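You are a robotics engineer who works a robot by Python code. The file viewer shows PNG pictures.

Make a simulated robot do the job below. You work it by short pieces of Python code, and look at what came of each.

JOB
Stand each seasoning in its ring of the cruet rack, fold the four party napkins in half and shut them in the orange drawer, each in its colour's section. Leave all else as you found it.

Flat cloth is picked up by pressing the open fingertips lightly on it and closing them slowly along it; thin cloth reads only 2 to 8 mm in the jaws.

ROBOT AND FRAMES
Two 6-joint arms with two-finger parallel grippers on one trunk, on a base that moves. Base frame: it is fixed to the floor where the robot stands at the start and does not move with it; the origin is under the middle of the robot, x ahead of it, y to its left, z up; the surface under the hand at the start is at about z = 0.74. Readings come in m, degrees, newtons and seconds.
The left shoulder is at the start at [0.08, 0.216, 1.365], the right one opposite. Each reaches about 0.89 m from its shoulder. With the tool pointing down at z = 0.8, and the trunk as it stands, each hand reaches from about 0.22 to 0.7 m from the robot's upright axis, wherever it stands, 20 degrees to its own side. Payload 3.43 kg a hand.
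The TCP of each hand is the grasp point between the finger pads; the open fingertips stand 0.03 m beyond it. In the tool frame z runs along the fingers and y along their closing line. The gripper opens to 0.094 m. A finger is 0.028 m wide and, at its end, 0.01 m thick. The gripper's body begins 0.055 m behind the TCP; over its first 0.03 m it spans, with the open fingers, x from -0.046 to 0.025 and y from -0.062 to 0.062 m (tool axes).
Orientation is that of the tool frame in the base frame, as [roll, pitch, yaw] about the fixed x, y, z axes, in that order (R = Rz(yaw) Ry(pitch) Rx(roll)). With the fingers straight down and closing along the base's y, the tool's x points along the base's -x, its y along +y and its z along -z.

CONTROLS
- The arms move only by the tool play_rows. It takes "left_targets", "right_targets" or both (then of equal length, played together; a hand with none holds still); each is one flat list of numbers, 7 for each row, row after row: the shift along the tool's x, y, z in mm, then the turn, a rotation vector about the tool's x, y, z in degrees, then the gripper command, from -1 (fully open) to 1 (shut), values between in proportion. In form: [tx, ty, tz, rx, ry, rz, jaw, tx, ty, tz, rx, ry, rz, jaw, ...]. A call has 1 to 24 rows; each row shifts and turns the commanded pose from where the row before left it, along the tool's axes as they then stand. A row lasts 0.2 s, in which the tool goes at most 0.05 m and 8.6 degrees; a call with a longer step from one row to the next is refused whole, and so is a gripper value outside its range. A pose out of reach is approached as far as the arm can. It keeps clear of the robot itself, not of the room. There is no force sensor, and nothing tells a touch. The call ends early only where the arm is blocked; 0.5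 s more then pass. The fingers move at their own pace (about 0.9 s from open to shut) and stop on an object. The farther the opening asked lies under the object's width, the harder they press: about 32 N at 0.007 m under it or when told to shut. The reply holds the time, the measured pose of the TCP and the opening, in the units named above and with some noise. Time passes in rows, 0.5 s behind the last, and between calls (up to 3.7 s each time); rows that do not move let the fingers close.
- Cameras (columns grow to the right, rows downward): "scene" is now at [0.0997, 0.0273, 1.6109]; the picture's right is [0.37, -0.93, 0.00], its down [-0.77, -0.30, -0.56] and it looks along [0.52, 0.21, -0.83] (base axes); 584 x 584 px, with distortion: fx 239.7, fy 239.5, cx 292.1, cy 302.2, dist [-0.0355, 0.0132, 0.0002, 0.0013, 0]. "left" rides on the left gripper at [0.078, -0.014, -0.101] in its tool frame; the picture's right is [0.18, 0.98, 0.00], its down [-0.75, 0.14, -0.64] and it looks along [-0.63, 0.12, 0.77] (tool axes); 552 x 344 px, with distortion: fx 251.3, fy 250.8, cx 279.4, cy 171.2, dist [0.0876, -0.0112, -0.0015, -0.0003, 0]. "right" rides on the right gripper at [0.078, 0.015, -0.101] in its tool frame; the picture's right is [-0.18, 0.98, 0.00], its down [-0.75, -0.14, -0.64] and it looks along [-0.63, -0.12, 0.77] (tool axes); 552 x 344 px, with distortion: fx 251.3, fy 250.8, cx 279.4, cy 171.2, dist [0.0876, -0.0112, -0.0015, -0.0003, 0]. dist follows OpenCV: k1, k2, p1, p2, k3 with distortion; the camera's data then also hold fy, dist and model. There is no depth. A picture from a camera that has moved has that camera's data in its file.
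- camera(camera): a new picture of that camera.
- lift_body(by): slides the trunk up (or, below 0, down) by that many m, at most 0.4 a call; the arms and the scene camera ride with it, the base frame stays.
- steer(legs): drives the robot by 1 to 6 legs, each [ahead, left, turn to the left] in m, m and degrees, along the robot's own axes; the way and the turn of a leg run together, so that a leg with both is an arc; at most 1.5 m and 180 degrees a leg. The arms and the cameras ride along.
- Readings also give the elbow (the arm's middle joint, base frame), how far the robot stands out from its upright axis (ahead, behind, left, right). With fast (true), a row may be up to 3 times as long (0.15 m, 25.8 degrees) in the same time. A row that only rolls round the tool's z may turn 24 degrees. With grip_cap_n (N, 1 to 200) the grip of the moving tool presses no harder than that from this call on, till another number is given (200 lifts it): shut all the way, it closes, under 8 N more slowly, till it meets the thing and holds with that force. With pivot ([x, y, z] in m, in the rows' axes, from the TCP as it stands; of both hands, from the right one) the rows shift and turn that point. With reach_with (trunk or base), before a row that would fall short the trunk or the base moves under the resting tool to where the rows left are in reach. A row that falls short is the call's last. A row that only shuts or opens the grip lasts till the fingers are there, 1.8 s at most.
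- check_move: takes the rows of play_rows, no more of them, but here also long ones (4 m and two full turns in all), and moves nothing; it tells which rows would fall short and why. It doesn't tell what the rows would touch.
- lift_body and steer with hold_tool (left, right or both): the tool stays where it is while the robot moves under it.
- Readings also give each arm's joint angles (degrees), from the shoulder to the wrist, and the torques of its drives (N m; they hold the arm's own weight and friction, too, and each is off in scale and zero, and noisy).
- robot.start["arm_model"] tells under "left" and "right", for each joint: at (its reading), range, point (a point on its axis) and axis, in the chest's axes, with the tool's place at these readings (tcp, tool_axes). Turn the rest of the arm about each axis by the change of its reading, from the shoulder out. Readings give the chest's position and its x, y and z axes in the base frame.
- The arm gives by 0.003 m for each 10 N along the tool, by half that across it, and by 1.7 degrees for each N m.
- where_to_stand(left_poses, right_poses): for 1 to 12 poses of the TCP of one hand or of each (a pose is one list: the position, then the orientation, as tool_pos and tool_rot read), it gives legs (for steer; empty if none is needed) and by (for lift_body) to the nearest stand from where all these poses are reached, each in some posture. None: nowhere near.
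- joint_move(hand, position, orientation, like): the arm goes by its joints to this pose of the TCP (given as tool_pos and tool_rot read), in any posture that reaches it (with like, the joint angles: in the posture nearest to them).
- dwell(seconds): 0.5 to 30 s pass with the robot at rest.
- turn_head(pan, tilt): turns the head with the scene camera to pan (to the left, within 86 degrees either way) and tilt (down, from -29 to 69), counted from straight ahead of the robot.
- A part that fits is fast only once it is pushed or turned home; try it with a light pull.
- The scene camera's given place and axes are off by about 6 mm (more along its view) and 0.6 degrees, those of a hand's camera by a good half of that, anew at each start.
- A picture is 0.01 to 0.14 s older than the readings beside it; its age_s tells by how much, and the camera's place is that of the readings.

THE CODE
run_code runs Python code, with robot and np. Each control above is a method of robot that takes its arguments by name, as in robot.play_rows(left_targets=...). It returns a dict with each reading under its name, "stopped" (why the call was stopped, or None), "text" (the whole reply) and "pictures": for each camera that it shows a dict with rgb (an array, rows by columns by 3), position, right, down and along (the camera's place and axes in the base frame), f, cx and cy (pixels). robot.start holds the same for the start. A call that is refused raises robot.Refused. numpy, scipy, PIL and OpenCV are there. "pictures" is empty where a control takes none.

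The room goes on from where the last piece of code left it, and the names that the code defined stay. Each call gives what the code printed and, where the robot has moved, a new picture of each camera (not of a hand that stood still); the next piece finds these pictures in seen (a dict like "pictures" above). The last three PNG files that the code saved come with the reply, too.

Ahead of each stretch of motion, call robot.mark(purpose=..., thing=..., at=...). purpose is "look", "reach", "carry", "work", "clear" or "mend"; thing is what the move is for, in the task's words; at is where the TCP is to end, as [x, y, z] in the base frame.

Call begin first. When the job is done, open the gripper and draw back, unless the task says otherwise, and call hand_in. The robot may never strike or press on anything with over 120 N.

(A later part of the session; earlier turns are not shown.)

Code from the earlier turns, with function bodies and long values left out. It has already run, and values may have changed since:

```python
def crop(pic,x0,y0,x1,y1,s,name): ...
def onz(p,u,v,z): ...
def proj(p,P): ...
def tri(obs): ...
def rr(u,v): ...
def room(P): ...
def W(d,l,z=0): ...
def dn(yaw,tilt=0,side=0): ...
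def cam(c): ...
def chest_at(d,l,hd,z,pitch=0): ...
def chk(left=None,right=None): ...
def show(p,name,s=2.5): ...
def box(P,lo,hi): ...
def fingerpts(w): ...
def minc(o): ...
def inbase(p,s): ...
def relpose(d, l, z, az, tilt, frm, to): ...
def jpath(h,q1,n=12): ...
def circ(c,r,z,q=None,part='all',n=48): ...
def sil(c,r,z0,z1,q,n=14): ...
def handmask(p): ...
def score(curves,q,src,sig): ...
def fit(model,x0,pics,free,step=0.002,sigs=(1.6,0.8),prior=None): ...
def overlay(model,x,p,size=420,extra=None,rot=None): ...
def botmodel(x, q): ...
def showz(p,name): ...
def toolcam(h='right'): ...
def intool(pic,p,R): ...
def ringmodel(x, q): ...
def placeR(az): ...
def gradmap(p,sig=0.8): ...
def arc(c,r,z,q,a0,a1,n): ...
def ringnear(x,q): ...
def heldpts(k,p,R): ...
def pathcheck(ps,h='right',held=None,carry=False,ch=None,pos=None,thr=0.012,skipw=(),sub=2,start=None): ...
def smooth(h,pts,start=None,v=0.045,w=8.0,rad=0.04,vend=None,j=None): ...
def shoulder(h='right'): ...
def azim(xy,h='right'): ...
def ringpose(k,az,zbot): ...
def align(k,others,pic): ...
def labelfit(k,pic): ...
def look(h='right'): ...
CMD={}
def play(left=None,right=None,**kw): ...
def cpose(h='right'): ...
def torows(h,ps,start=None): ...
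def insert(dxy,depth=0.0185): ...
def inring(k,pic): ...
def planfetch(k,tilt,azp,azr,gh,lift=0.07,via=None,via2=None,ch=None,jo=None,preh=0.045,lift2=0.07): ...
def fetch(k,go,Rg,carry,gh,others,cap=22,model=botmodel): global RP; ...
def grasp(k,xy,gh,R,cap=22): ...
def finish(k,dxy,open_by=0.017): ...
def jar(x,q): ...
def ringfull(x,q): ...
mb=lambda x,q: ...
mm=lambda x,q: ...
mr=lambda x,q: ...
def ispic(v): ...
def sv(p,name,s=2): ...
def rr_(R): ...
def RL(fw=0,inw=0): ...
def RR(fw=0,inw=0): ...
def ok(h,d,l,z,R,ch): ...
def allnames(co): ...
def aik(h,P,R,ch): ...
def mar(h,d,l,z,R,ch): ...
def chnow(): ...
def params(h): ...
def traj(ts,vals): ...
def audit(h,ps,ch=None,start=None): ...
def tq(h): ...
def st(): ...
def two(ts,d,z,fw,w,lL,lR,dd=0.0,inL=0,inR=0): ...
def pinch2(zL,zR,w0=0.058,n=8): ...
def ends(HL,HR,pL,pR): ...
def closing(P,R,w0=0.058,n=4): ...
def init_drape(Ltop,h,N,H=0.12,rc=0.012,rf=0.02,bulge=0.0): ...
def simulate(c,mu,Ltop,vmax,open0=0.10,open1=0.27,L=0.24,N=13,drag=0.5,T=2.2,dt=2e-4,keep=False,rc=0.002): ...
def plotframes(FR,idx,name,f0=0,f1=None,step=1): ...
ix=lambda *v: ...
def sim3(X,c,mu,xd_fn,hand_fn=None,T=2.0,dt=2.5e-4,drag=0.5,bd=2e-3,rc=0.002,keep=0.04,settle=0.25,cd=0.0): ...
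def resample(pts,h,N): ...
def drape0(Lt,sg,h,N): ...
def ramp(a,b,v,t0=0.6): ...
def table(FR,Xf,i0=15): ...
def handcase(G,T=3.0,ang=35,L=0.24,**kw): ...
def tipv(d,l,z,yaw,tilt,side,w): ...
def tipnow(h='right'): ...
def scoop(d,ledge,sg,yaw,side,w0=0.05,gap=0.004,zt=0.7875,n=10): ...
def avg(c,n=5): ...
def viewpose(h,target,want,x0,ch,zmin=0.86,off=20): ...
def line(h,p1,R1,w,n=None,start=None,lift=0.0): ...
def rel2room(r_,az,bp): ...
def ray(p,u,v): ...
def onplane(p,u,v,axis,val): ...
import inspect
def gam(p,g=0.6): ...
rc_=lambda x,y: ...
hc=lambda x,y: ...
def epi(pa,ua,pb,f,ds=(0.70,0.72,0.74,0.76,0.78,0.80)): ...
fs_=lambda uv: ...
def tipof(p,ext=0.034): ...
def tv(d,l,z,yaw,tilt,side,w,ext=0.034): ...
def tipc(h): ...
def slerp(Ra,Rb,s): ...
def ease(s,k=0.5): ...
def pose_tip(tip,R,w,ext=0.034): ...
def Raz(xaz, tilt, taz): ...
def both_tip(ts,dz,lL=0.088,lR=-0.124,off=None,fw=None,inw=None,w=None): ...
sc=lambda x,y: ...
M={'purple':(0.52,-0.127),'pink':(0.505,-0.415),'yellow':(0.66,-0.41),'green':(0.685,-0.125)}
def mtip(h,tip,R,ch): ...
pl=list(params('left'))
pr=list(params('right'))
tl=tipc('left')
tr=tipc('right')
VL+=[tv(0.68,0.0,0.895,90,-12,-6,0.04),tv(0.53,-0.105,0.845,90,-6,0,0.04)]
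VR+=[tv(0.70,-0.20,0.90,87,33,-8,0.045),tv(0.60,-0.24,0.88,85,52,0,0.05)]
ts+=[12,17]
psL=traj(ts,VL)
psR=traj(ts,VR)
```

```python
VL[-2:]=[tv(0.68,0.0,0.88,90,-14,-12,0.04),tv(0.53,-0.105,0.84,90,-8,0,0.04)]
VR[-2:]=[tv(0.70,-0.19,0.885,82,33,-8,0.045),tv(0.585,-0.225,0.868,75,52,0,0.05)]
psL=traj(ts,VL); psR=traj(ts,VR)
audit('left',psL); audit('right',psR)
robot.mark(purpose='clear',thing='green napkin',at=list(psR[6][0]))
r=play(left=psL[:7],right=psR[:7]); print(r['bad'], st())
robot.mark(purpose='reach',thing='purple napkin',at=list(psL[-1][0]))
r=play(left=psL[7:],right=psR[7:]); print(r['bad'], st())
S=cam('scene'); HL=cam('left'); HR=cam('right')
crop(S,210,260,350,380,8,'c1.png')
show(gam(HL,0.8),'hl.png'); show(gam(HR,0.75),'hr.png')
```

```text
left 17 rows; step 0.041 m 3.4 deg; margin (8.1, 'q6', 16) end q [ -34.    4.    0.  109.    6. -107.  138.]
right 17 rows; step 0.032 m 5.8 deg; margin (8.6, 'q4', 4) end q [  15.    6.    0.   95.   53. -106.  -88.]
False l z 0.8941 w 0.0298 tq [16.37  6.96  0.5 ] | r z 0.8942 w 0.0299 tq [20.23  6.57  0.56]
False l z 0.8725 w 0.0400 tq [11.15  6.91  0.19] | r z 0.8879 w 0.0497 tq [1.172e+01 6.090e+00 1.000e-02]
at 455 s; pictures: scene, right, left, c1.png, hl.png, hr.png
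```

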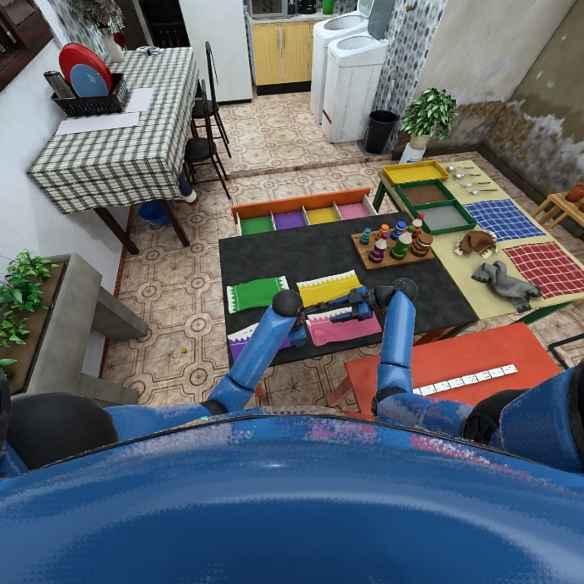

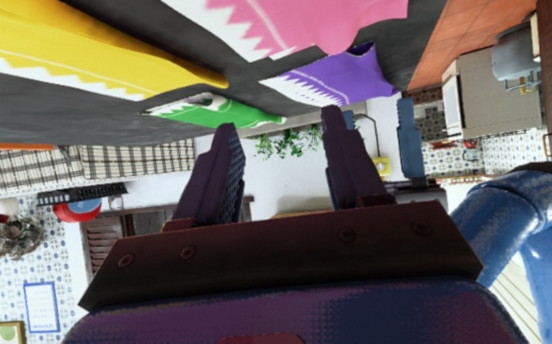

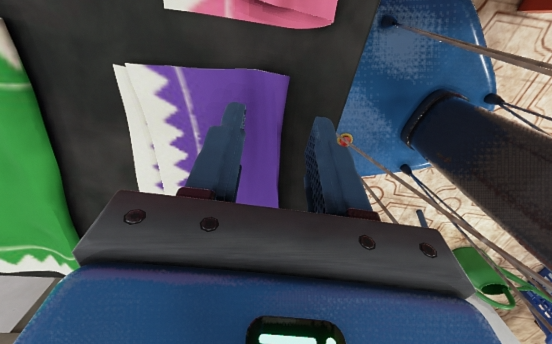

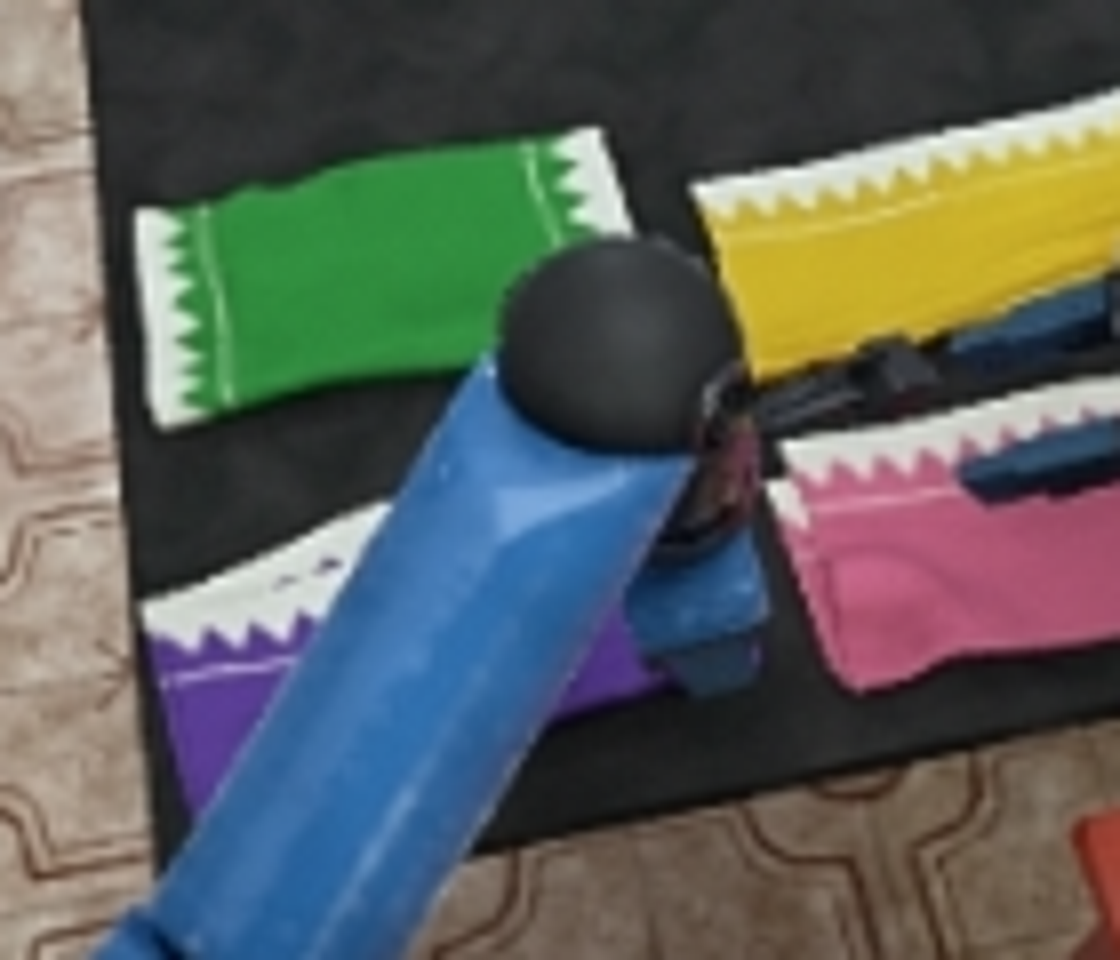

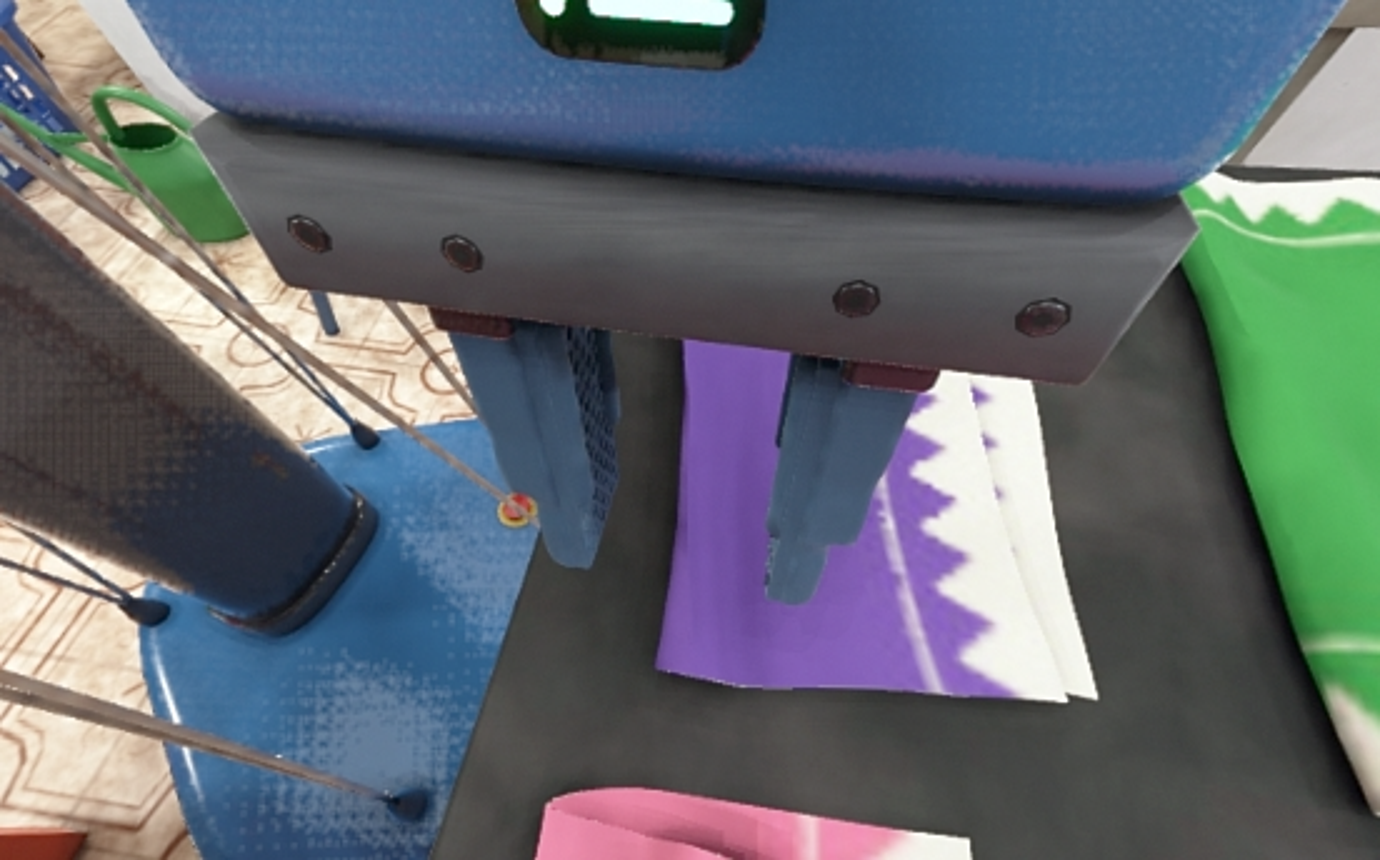

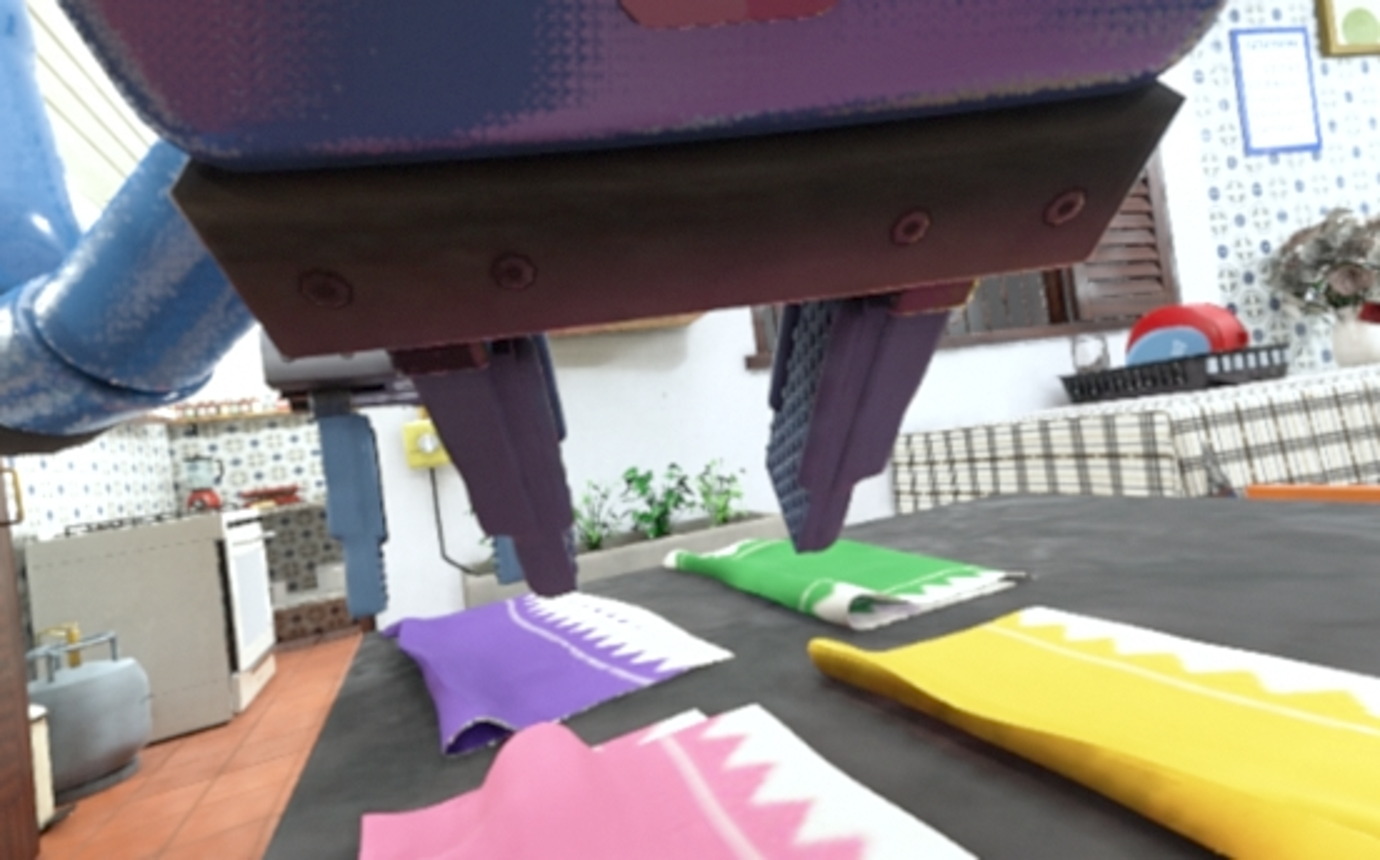

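```python
CMD.clear()
for nm,xy,z in (('M',(657,668),0.792),('fold2',(672,590),0.792),('fold3',(684,450),0.792),('O top',(1068,702),0.794),('O bot',(1098,699),0.792),('edge mid',(850,689),0.794)):
    print(nm,room(onz(HL,*rr(*xy),z)))
o=tri([(HL,*rr(657,668)),(HR,*rr(443,753))]); print('M tri',room(o[0]),o[1:])
o=tri([(HL,*rr(1098,699)),(HR,*rr(735,657))]); print('O tri',room(o[0]),o[1:])
print('ridge',onplane(HR,*rr(485,720),1,-0.123))
print(params('left'),tipnow('left'),params('right'),tipnow('right'))
```

```text
M [ 0.5232 -0.1309  0.792 ]
fold2 [ 0.5232 -0.1079  0.792 ]
fold3 [ 0.5178 -0.0577  0.792 ]
O top [ 0.6335 -0.1183  0.794 ]
O bot [ 0.6421 -0.1154  0.792 ]
edge mid [ 0.5773 -0.1267  0.794 ]
M tri [ 0.5233 -0.1312  0.7935] ([array([0.1, 0. ]), array([-0.1,  0. ])],)
O tri [ 0.6446 -0.1147  0.7889] ([array([-1.5, -0.5]), array([ 0.6, -0.4])],)
ridge [ 0.53796847 -0.123       0.79707736]
[ 0.5293     -0.1025      0.8725     89.88608266 -8.00001203  0.09902681] [ 0.5293 -0.1067  0.8428] [ 5.77000000e-01 -2.54400000e-01  8.87900000e-01  7.49214143e+01
  5.18000424e+01 -6.18408203e-02] [ 0.5832 -0.2317  0.8693]
at 455 s; pictures: none, as the robot has not moved
```

```python
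def T3(d,l,z,yaw,tilt,side,w): return tv(d,l,z,yaw,tilt,side,w,0.03)
pl=list(params('left'))+[0.04]
zc=0.7895
V=[pl,T3(0.532,-0.112,0.805,90,0,-4,0.04),T3(0.532,-0.112,zc,90,0,-4,0.04),T3(0.532,-0.112,zc,90,0,-4,0.04)]
ps=traj([0,2,4,5],V)
ps+=traj([0,5],[V[-1],T3(0.553,-0.112,zc-0.0005,90,0,-4,0.0)])
ps+=[ps[-1]]
audit('left',ps)
robot.mark(purpose='reach',thing='purple napkin',at=list(ps[-1][0]))
r=play(left=ps); print(r['bad'], st())
S=cam('scene'); HL=cam('left'); HR=cam('right')
show(gam(HL,0.8),'hl.png'); show(gam(HR,0.75),'hr.png')
```

```text
left 11 rows; step 0.023 m 6.2 deg; margin (10.2, 'q6', 0) end q [ -37.    8.    0.   95.   -3. -100.  139.]
False l z 0.8221 w 0.0025 tq [10.44  5.08  0.39] | r z 0.8879 w 0.0497 tq [11.52  5.98  0.1 ]
at 458 s; pictures: scene, left, hl.png, hr.png
```

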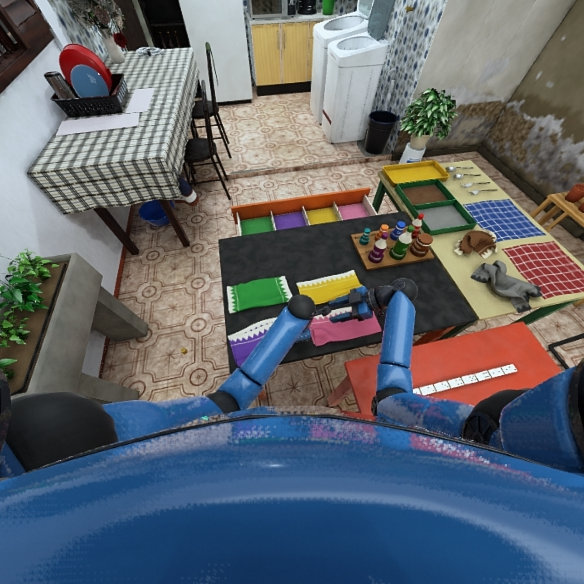

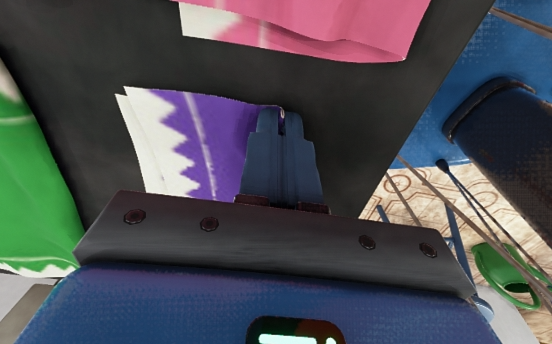

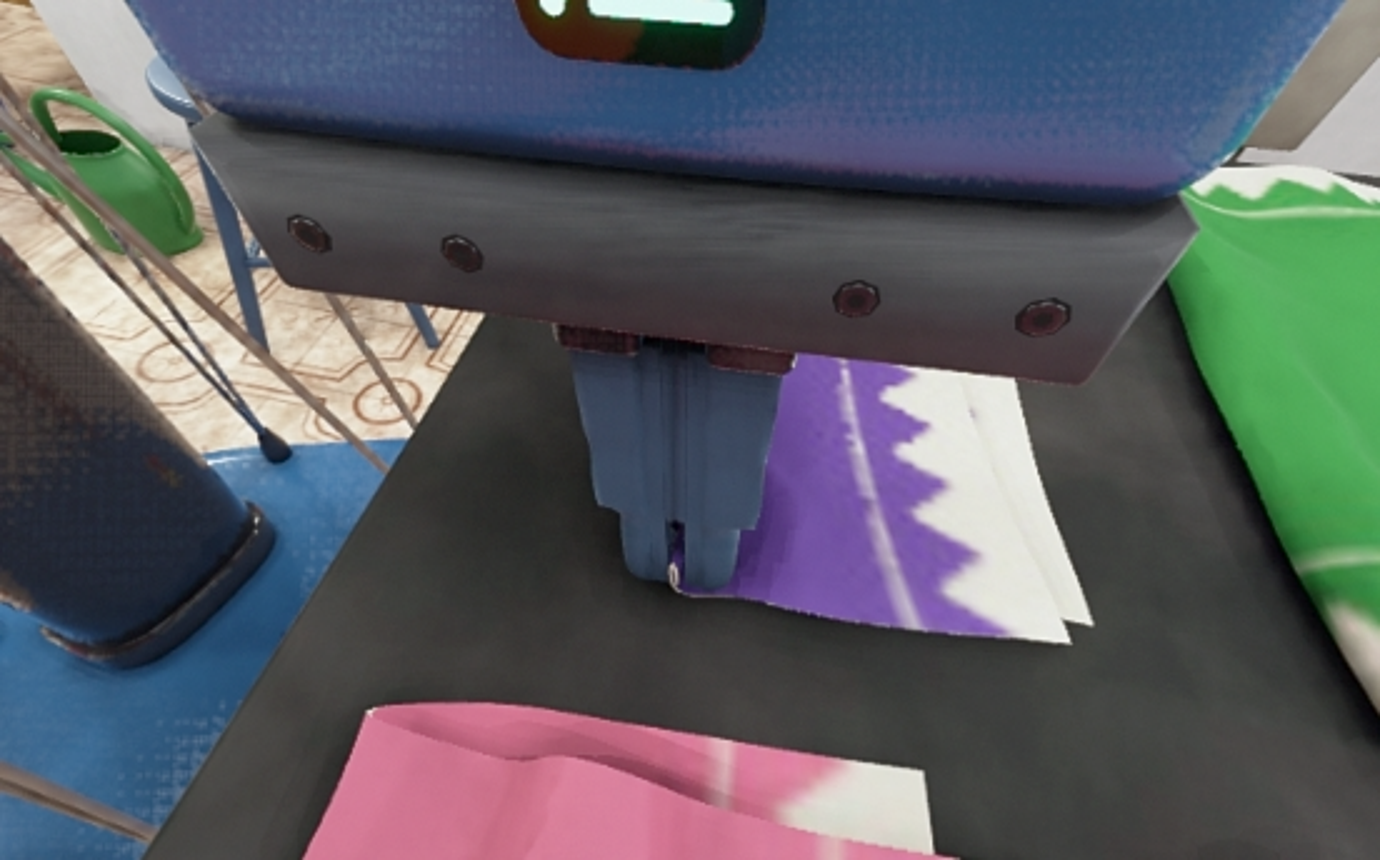

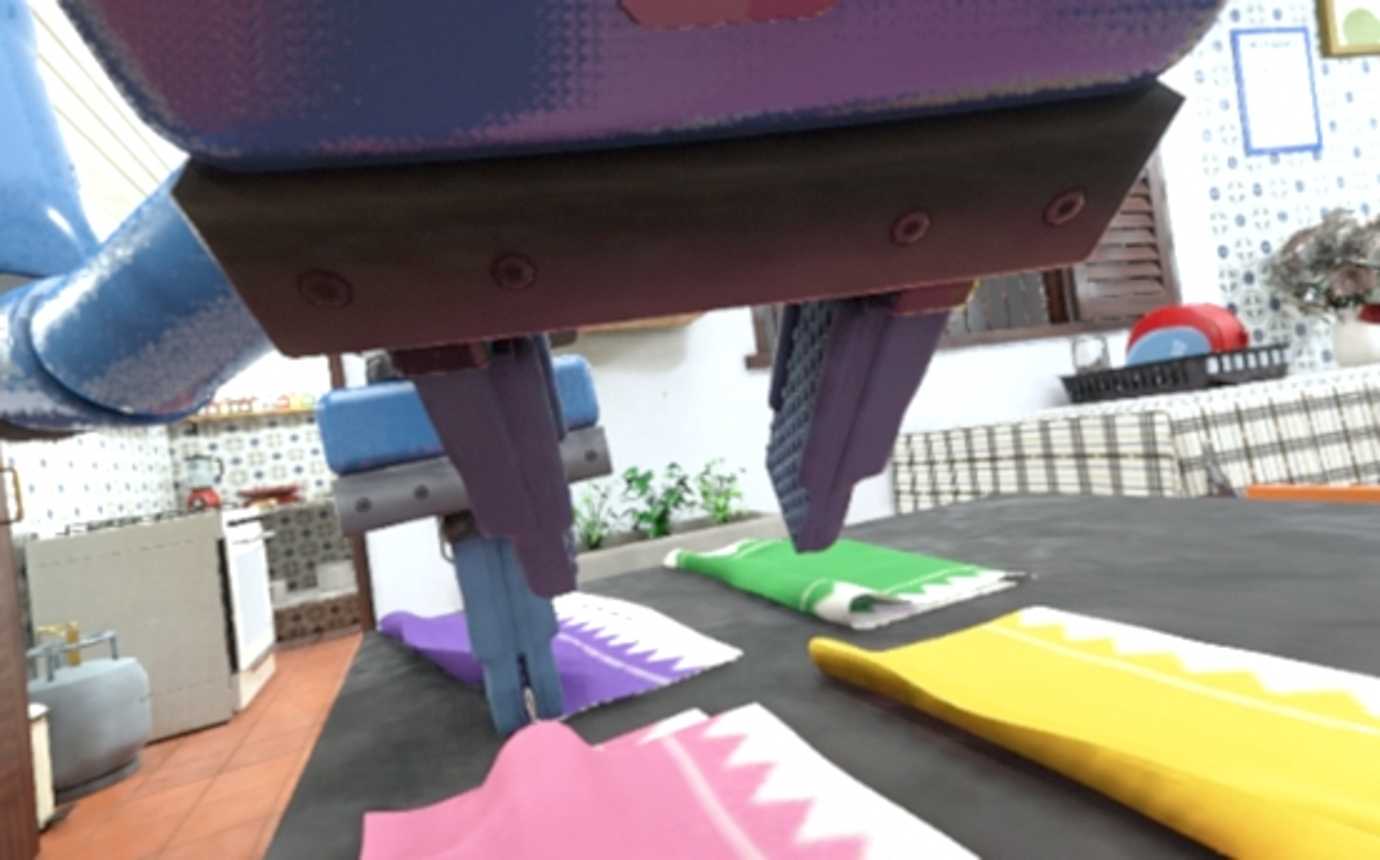

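```python
pl=list(params('left'))+[0]
V=[pl,T3(0.562,-0.112,0.825,90,-12,-5,0),T3(0.585,-0.113,0.86,90,-22,-8,0),T3(0.612,-0.114,0.878,90,-29,-10,0)]
ps=traj([0,2,4,6],V); audit('left',ps)
robot.mark(purpose='carry',thing='purple napkin',at=list(ps[-1][0]))
r=play(left=ps); print(r['bad'], st())
S=cam('scene'); HL=cam('left'); HR=cam('right')
crop(S,210,260,350,380,8,'c1.png')
show(gam(HL,0.8),'hl.png'); show(gam(HR,0.75),'hr.png')
```

```text
left 6 rows; step 0.021 m 6.3 deg; margin (16.7, 'q6', 0) end q [-20.   3.   0. 111.  19. -90. 124.]
False l z 0.9045 w 0.0020 tq [11.59  7.48  0.58] | r z 0.8875 w 0.0497 tq [11.31  6.05  0.11]
at 459 s; pictures: scene, left, c1.png, hl.png, hr.png
```

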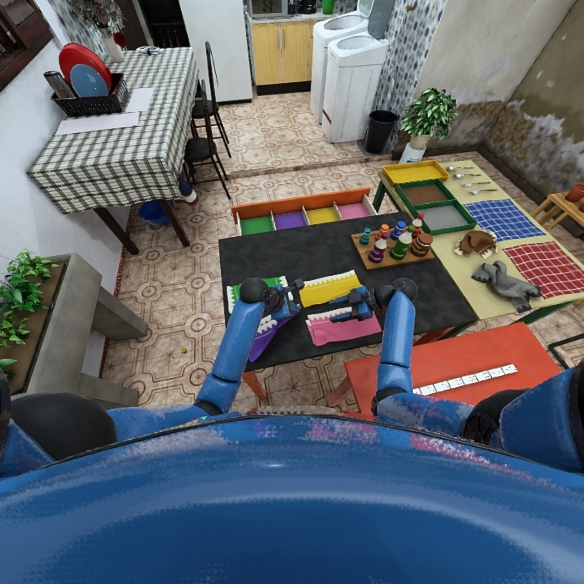

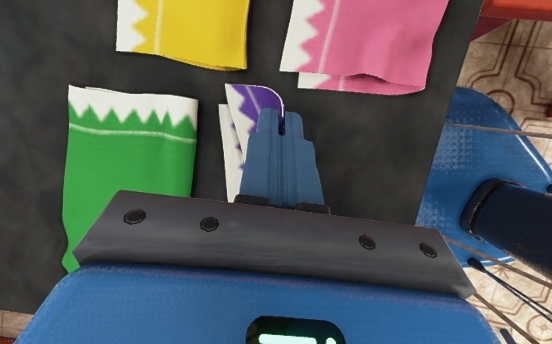

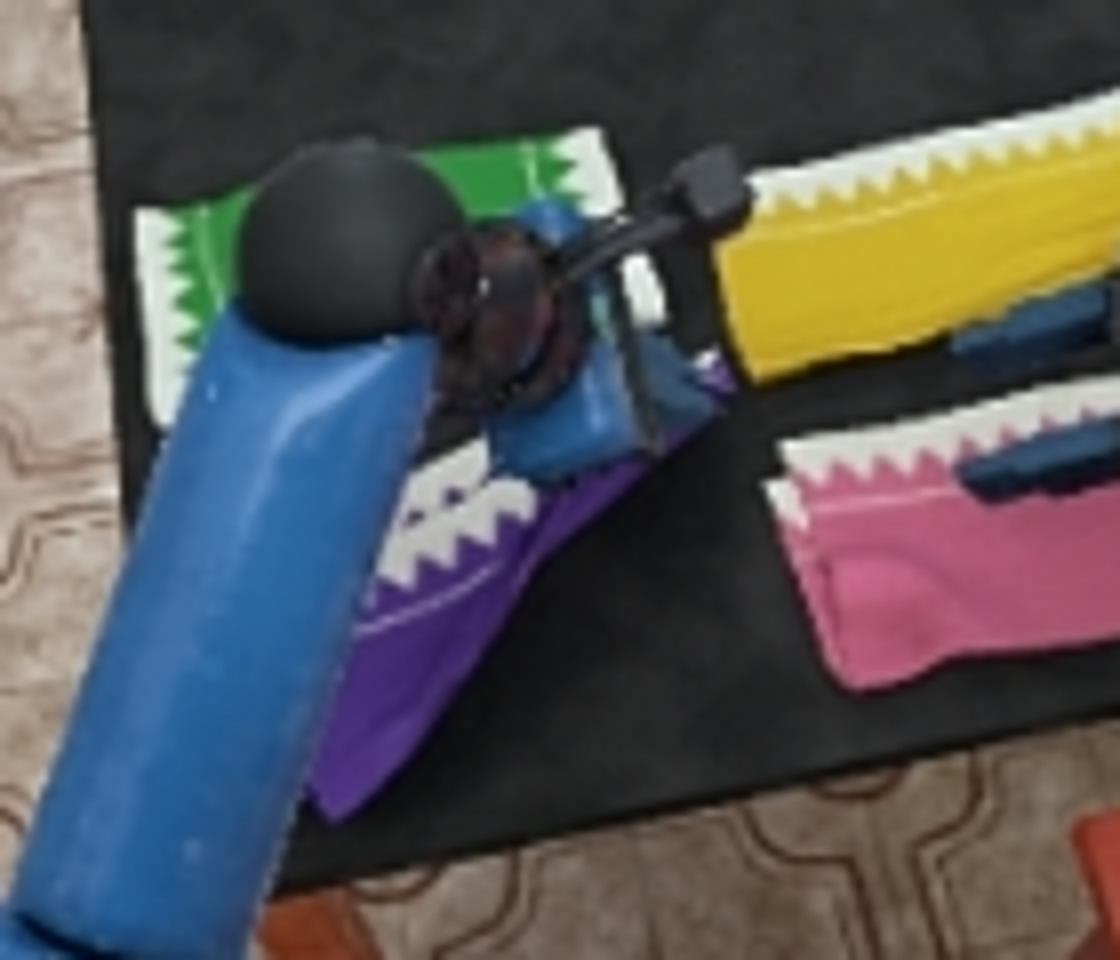

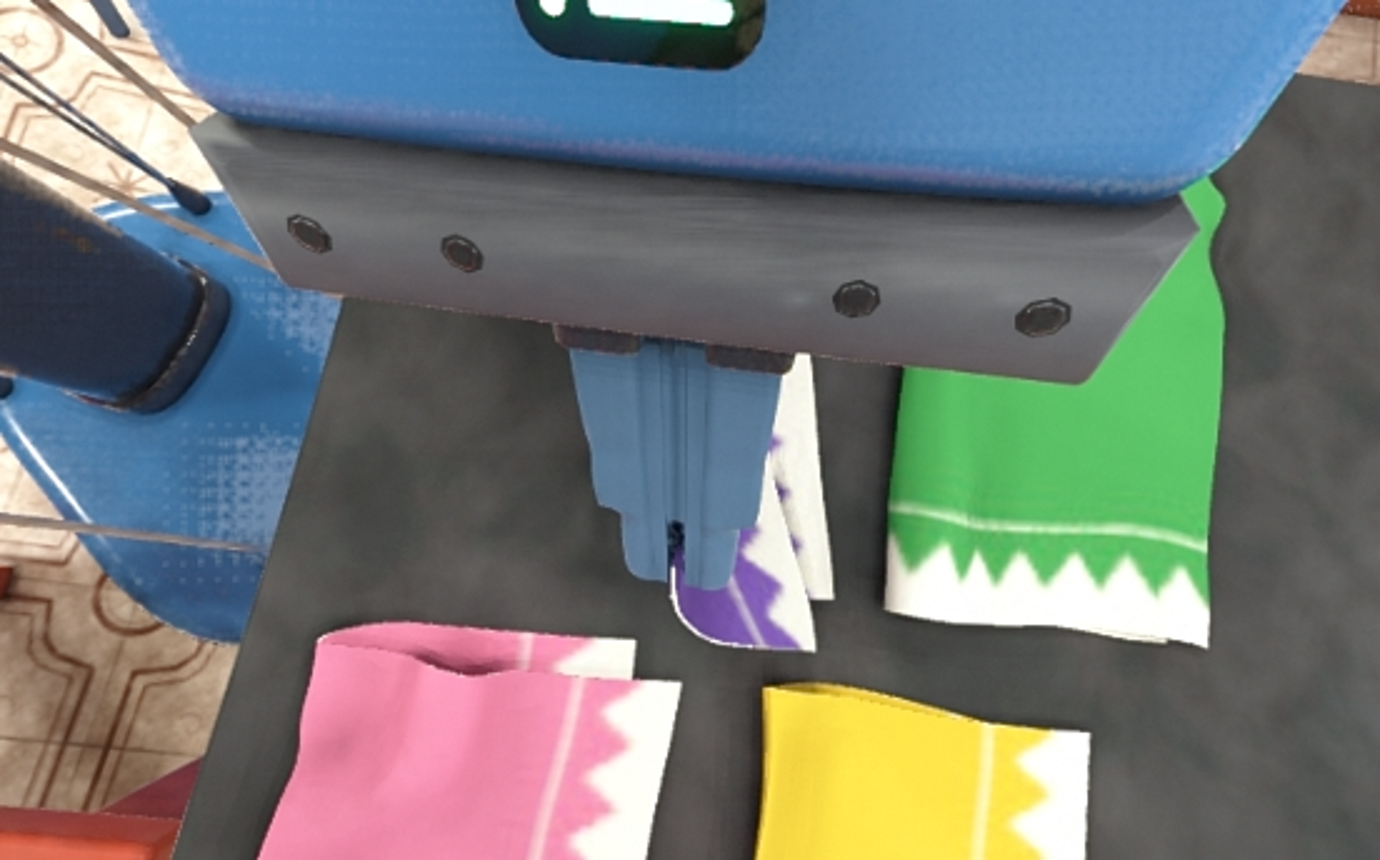

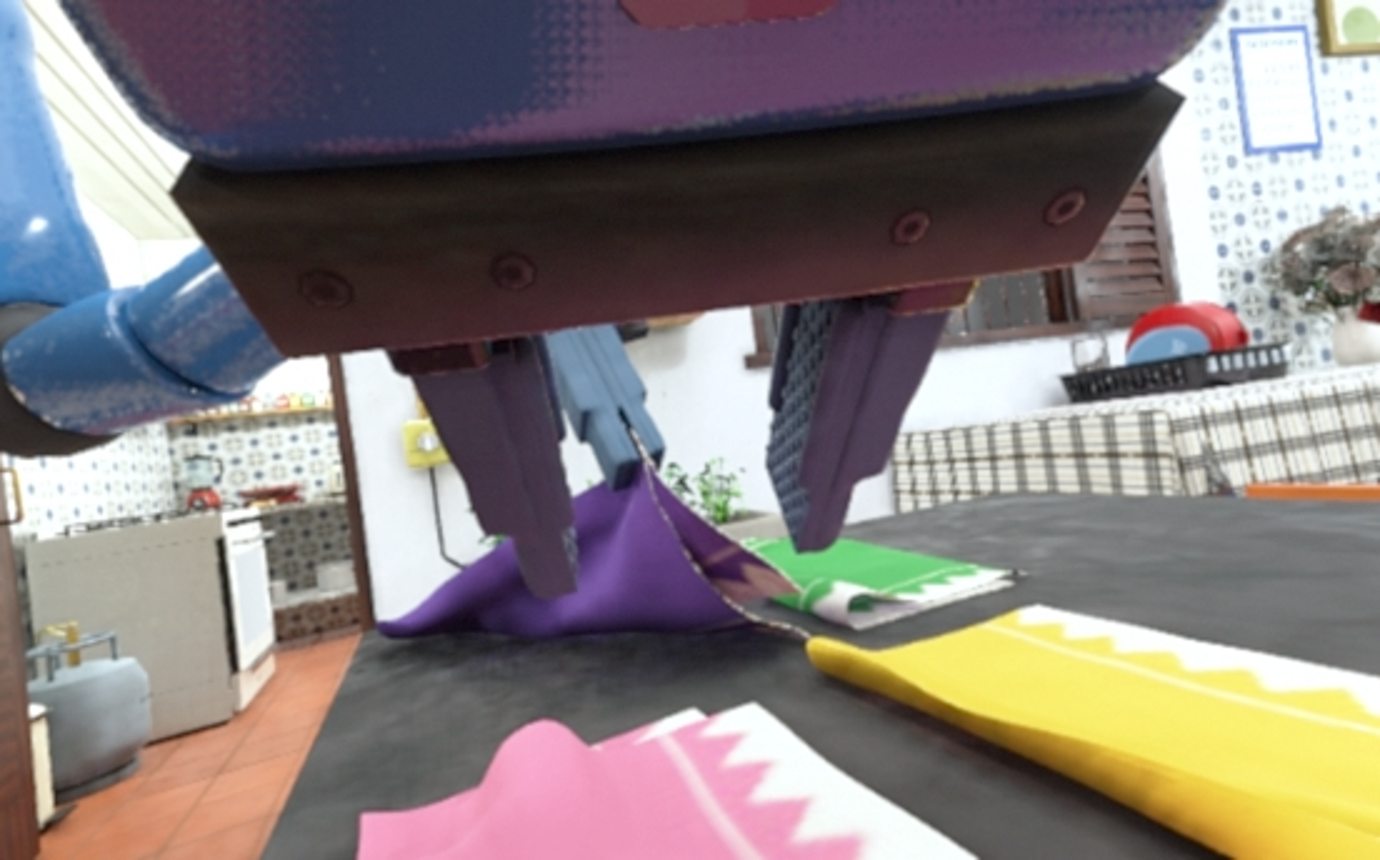

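```python
o=tri([(HL,*rr(816,651)),(HR,*rr(802,593))]); print('top corner',room(o[0]),o[1:])
o=tri([(HL,*rr(833,598)),(HR,*rr(810,638))]); print('bot corner',room(o[0]),o[1:])
def hpx(p,P):
    uv=np.ravel(proj(p,W(*P)))[:2]; return np.round([(551-uv[0])*2.5,(343-uv[1])*2.5])
for xy in ((675,600),(690,632),(720,647),(767,649)):
    print('top edge',xy)
    for z in (0.875,0.86,0.845,0.83,0.815):
        P=room(onz(HL,*rr(*xy),z)); print('   ',np.round(P,3),hpx(HR,P))
for xy in ((668,520),(690,560),(720,595)):
    print('bot edge',xy)
    for l in (-0.14,-0.13,-0.12,-0.11):
        P=onplane(HR,*rr(*xy),1,l); print('   ',np.round(P,3),hpx(HL,P))
print(tipnow('left'))
crop(gam(HR,0.7),200,70,330,190,9,'c1.png')
```

```text
top corner [ 0.6665 -0.1461  0.8181] ([array([0.1, 0.1]), array([-0.1,  0.1])],)
bot corner [ 0.6779 -0.1291  0.7931] ([array([0.9, 0.6]), array([-0.7,  0.3])],)
top edge (675, 600)
    [ 0.613 -0.133  0.875] [652. 477.]
    [ 0.614 -0.135  0.86 ] [661. 513.]
    [ 0.616 -0.136  0.845] [671. 549.]
    [ 0.617 -0.137  0.83 ] [680. 586.]
    [ 0.618 -0.138  0.815] [690. 623.]
top edge (690, 632)
    [ 0.618 -0.14   0.875] [669. 475.]
    [ 0.62  -0.142  0.86 ] [680. 511.]
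    [ 0.621 -0.144  0.845] [691. 548.]
    [ 0.623 -0.146  0.83 ] [703. 586.]
    [ 0.625 -0.147  0.815] [714. 624.]
top edge (720, 647)
    [ 0.625 -0.142  0.875] [688. 472.]
    [ 0.628 -0.144  0.86 ] [701. 508.]
    [ 0.63  -0.146  0.845] [715. 544.]
    [ 0.633 -0.148  0.83 ] [728. 581.]
    [ 0.636 -0.15   0.815] [742. 619.]
top edge (767, 649)
    [ 0.637 -0.141  0.875] [712. 468.]
    [ 0.64  -0.143  0.86 ] [727. 503.]
    [ 0.644 -0.145  0.845] [743. 538.]
    [ 0.648 -0.147  0.83 ] [758. 573.]
    [ 0.651 -0.149  0.815] [774. 609.]
bot edge (668, 520)
    [ 0.614 -0.14   0.858] [671. 619.]
    [ 0.618 -0.13   0.856] [689. 583.]
    [ 0.621 -0.12   0.855] [707. 548.]
    [ 0.625 -0.11   0.854] [725. 515.]
bot edge (690, 560)
    [ 0.621 -0.14   0.84 ] [689. 615.]
    [ 0.625 -0.13   0.838] [707. 583.]
    [ 0.629 -0.12   0.836] [723. 551.]
    [ 0.633 -0.11   0.834] [739. 521.]
bot edge (720, 595)
    [ 0.632 -0.14   0.824] [717. 615.]
    [ 0.636 -0.13   0.821] [733. 585.]
    [ 0.641 -0.12   0.818] [749. 556.]
    [ 0.645 -0.11   0.816] [764. 529.]
[ 0.612  -0.1151  0.8786]
at 459 s; pictures: c1.png
```

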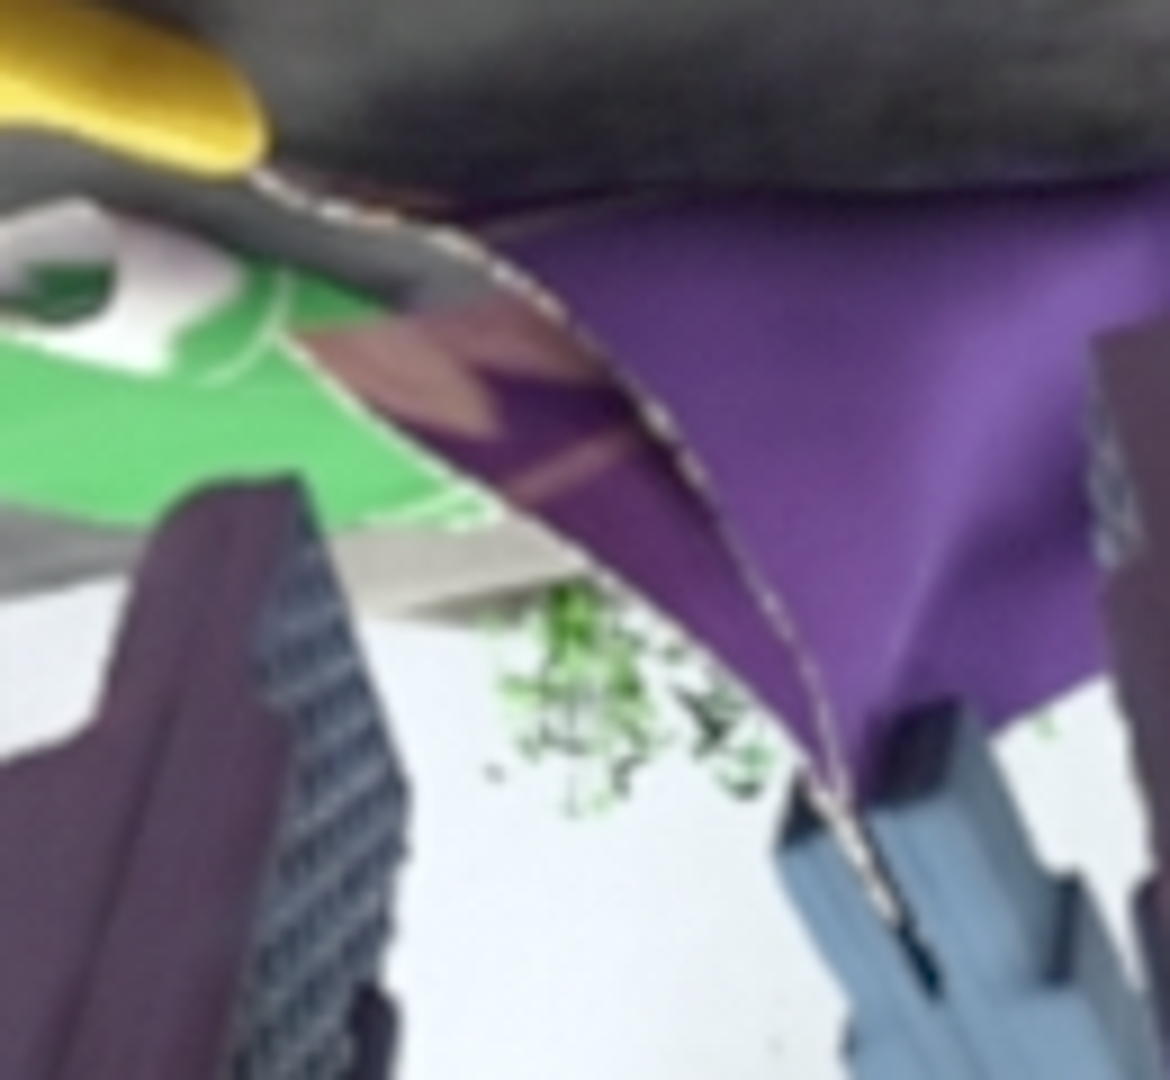

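```python
pl=list(params('left'))+[0]
V=[pl,T3(0.578,-0.113,0.852,90,-20,-8,0),T3(0.553,-0.112,0.815,90,-8,-4,0),T3(0.548,-0.112,0.7895,90,0,-2,0)]
ps=traj([0,2,4,7],V)
ps+=traj([0,4],[V[-1],T3(0.563,-0.112,0.789,90,0,0,0.03)]); ps+=[ps[-1]]
ps+=traj([0,2,4],[T3(0.563,-0.112,0.789,90,0,0,0.03),T3(0.563,-0.112,0.808,90,0,-2,0.032),T3(0.542,-0.112,0.812,90,0,-4,0.042)])
audit('left',ps)
robot.mark(purpose='mend',thing='purple napkin',at=list(ps[-1][0]))
r=play(left=ps); print(r['bad'], st())
S=cam('scene'); HL=cam('left'); HR=cam('right')
show(gam(HL,0.8),'hl.png'); show(gam(HR,0.75),'hr.png')
```

```text
left 16 rows; step 0.023 m 6.7 deg; margin (11.1, 'q6', 15) end q [ -38.    7.    0.  100.   -3. -104.  139.]
False l z 0.8424 w 0.0416 tq [11.34  7.27  0.  ] | r z 0.8879 w 0.0497 tq [11.19  6.11  0.15]
at 463 s; pictures: scene, left, hl.png, hr.png
```

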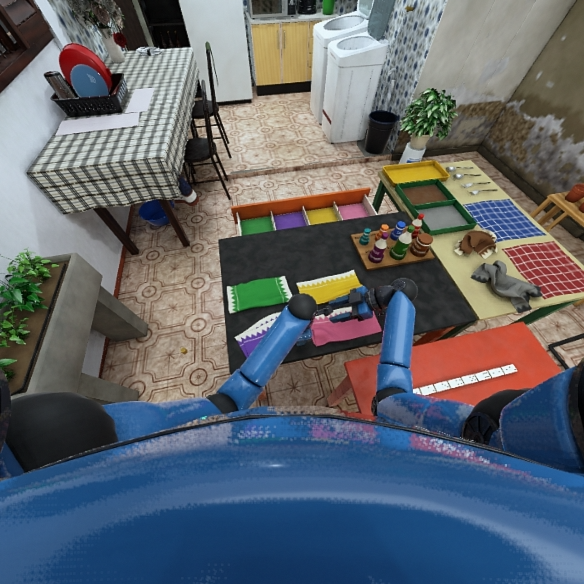

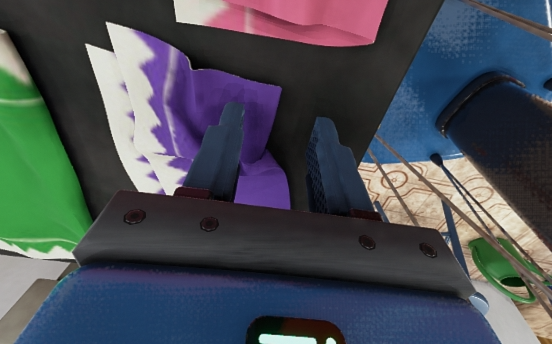

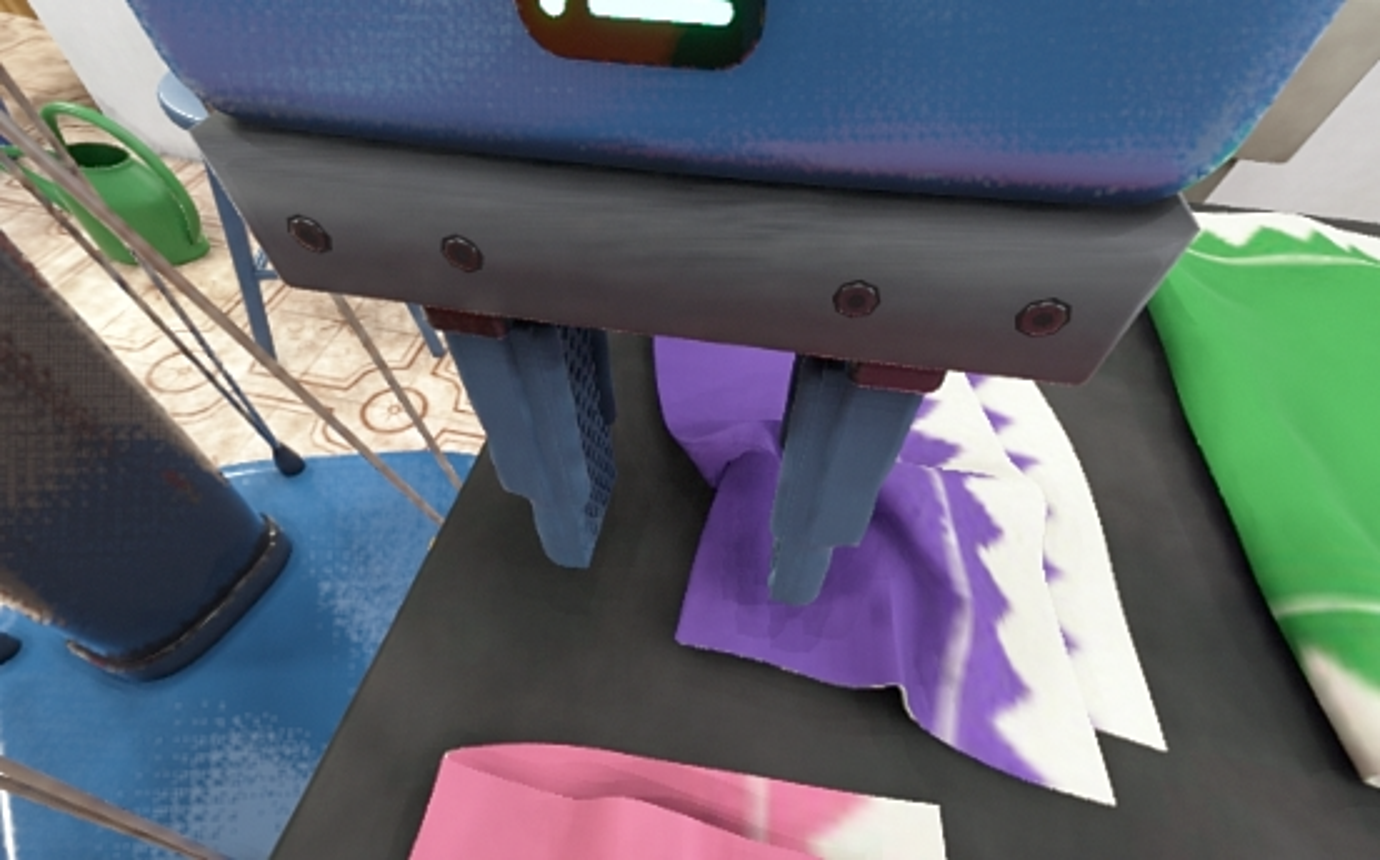

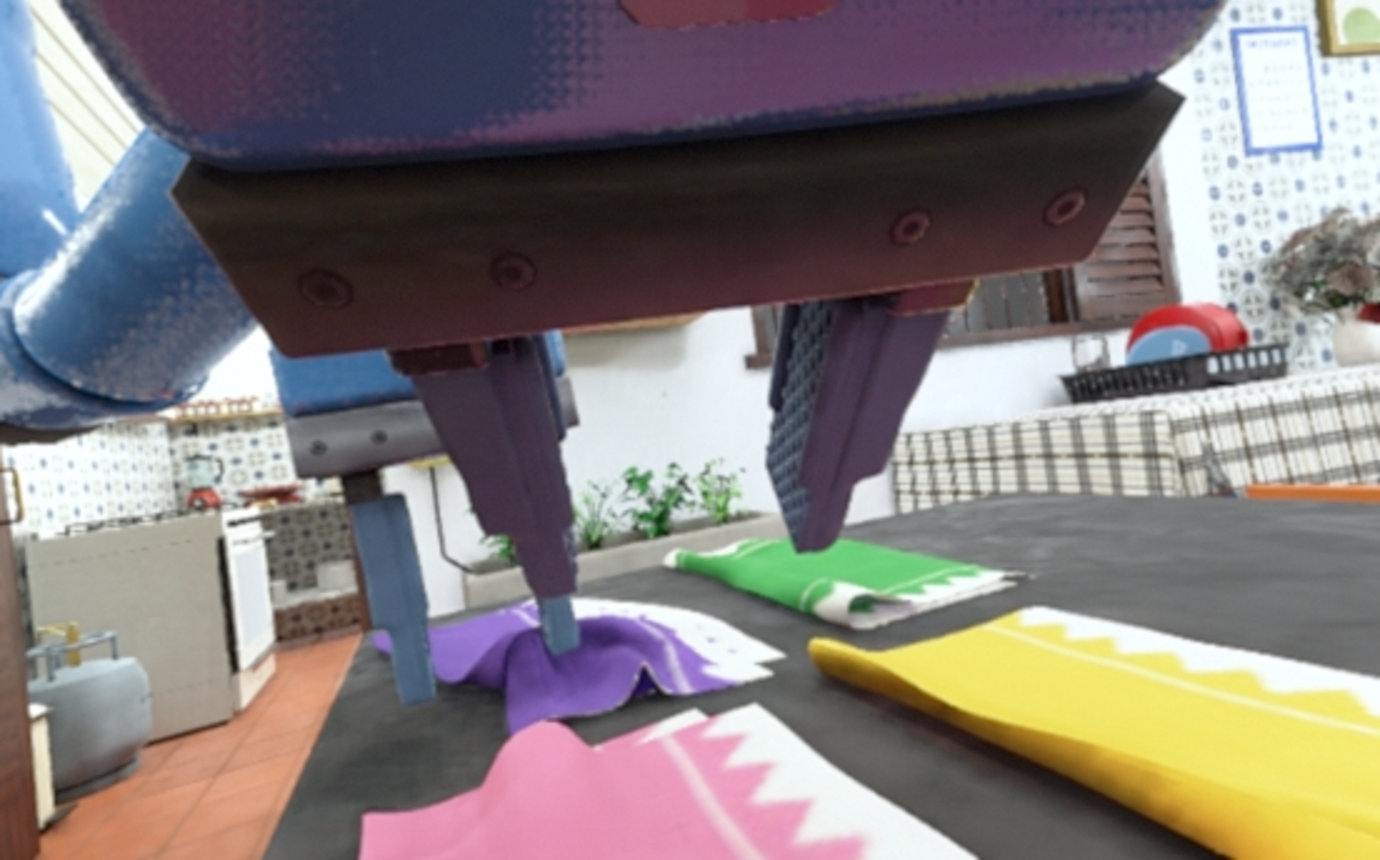

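```python
Mc=room(onz(HL,*rr(676,640),0.792)); Ob=room(onz(HL,*rr(1167,750),0.791)); Ot=room(onz(HL,*rr(1115,805),0.792))
print(Mc,Ob,Ot,np.linalg.norm(Ob-Mc),np.linalg.norm(Ot-Mc))
o=tri([(HL,*rr(901,686)),(HR,*rr(644,666))]); rg=room(o[0]); print('ridge',rg,o[1:])
o=tri([(HL,*rr(1115,805)),(HR,*rr(773,673))]); print('Ot',room(o[0]),o[1:])
o=tri([(HL,*rr(1167,750)),(HR,*rr(787,655))]); print('Ob',room(o[0]),o[1:])
for xy in ((612,712),(630,695),(665,693)): print(onplane(HR,*rr(*xy),1,-0.125))
print('fold at wrinkle',room(onz(HL,*rr(715,487),0.795)),room(onz(HL,*rr(690,570),0.792)))
crop(gam(HR,0.7),230,40,380,120,8,'c1.png')
crop(S,215,295,315,375,10,'c2.png')
```

```text
[ 0.5454 -0.1336  0.792 ] [ 0.6589 -0.1323  0.791 ] [ 0.6436 -0.1469  0.792 ] 0.11351184960170461 0.09909656906270767
ridge [ 0.5963 -0.1373  0.8041] ([array([-0.5, -0.2]), array([ 0.2, -0.1])],)
Ot [ 0.6458 -0.1465  0.7903] ([array([-2.3, -0.8]), array([ 0.8, -0.6])],)
Ob [ 0.6611 -0.1318  0.7897] ([array([-2.6, -0.7]), array([ 0.8, -0.7])],)
[ 0.58451989 -0.125       0.78617411]
[ 0.5926181  -0.125       0.79041598]
[ 0.60726805 -0.125       0.78702632]
fold at wrinkle [ 0.5482 -0.0884  0.795 ] [ 0.5456 -0.1144  0.792 ]
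at 463 s; pictures: c1.png, c2.png
```

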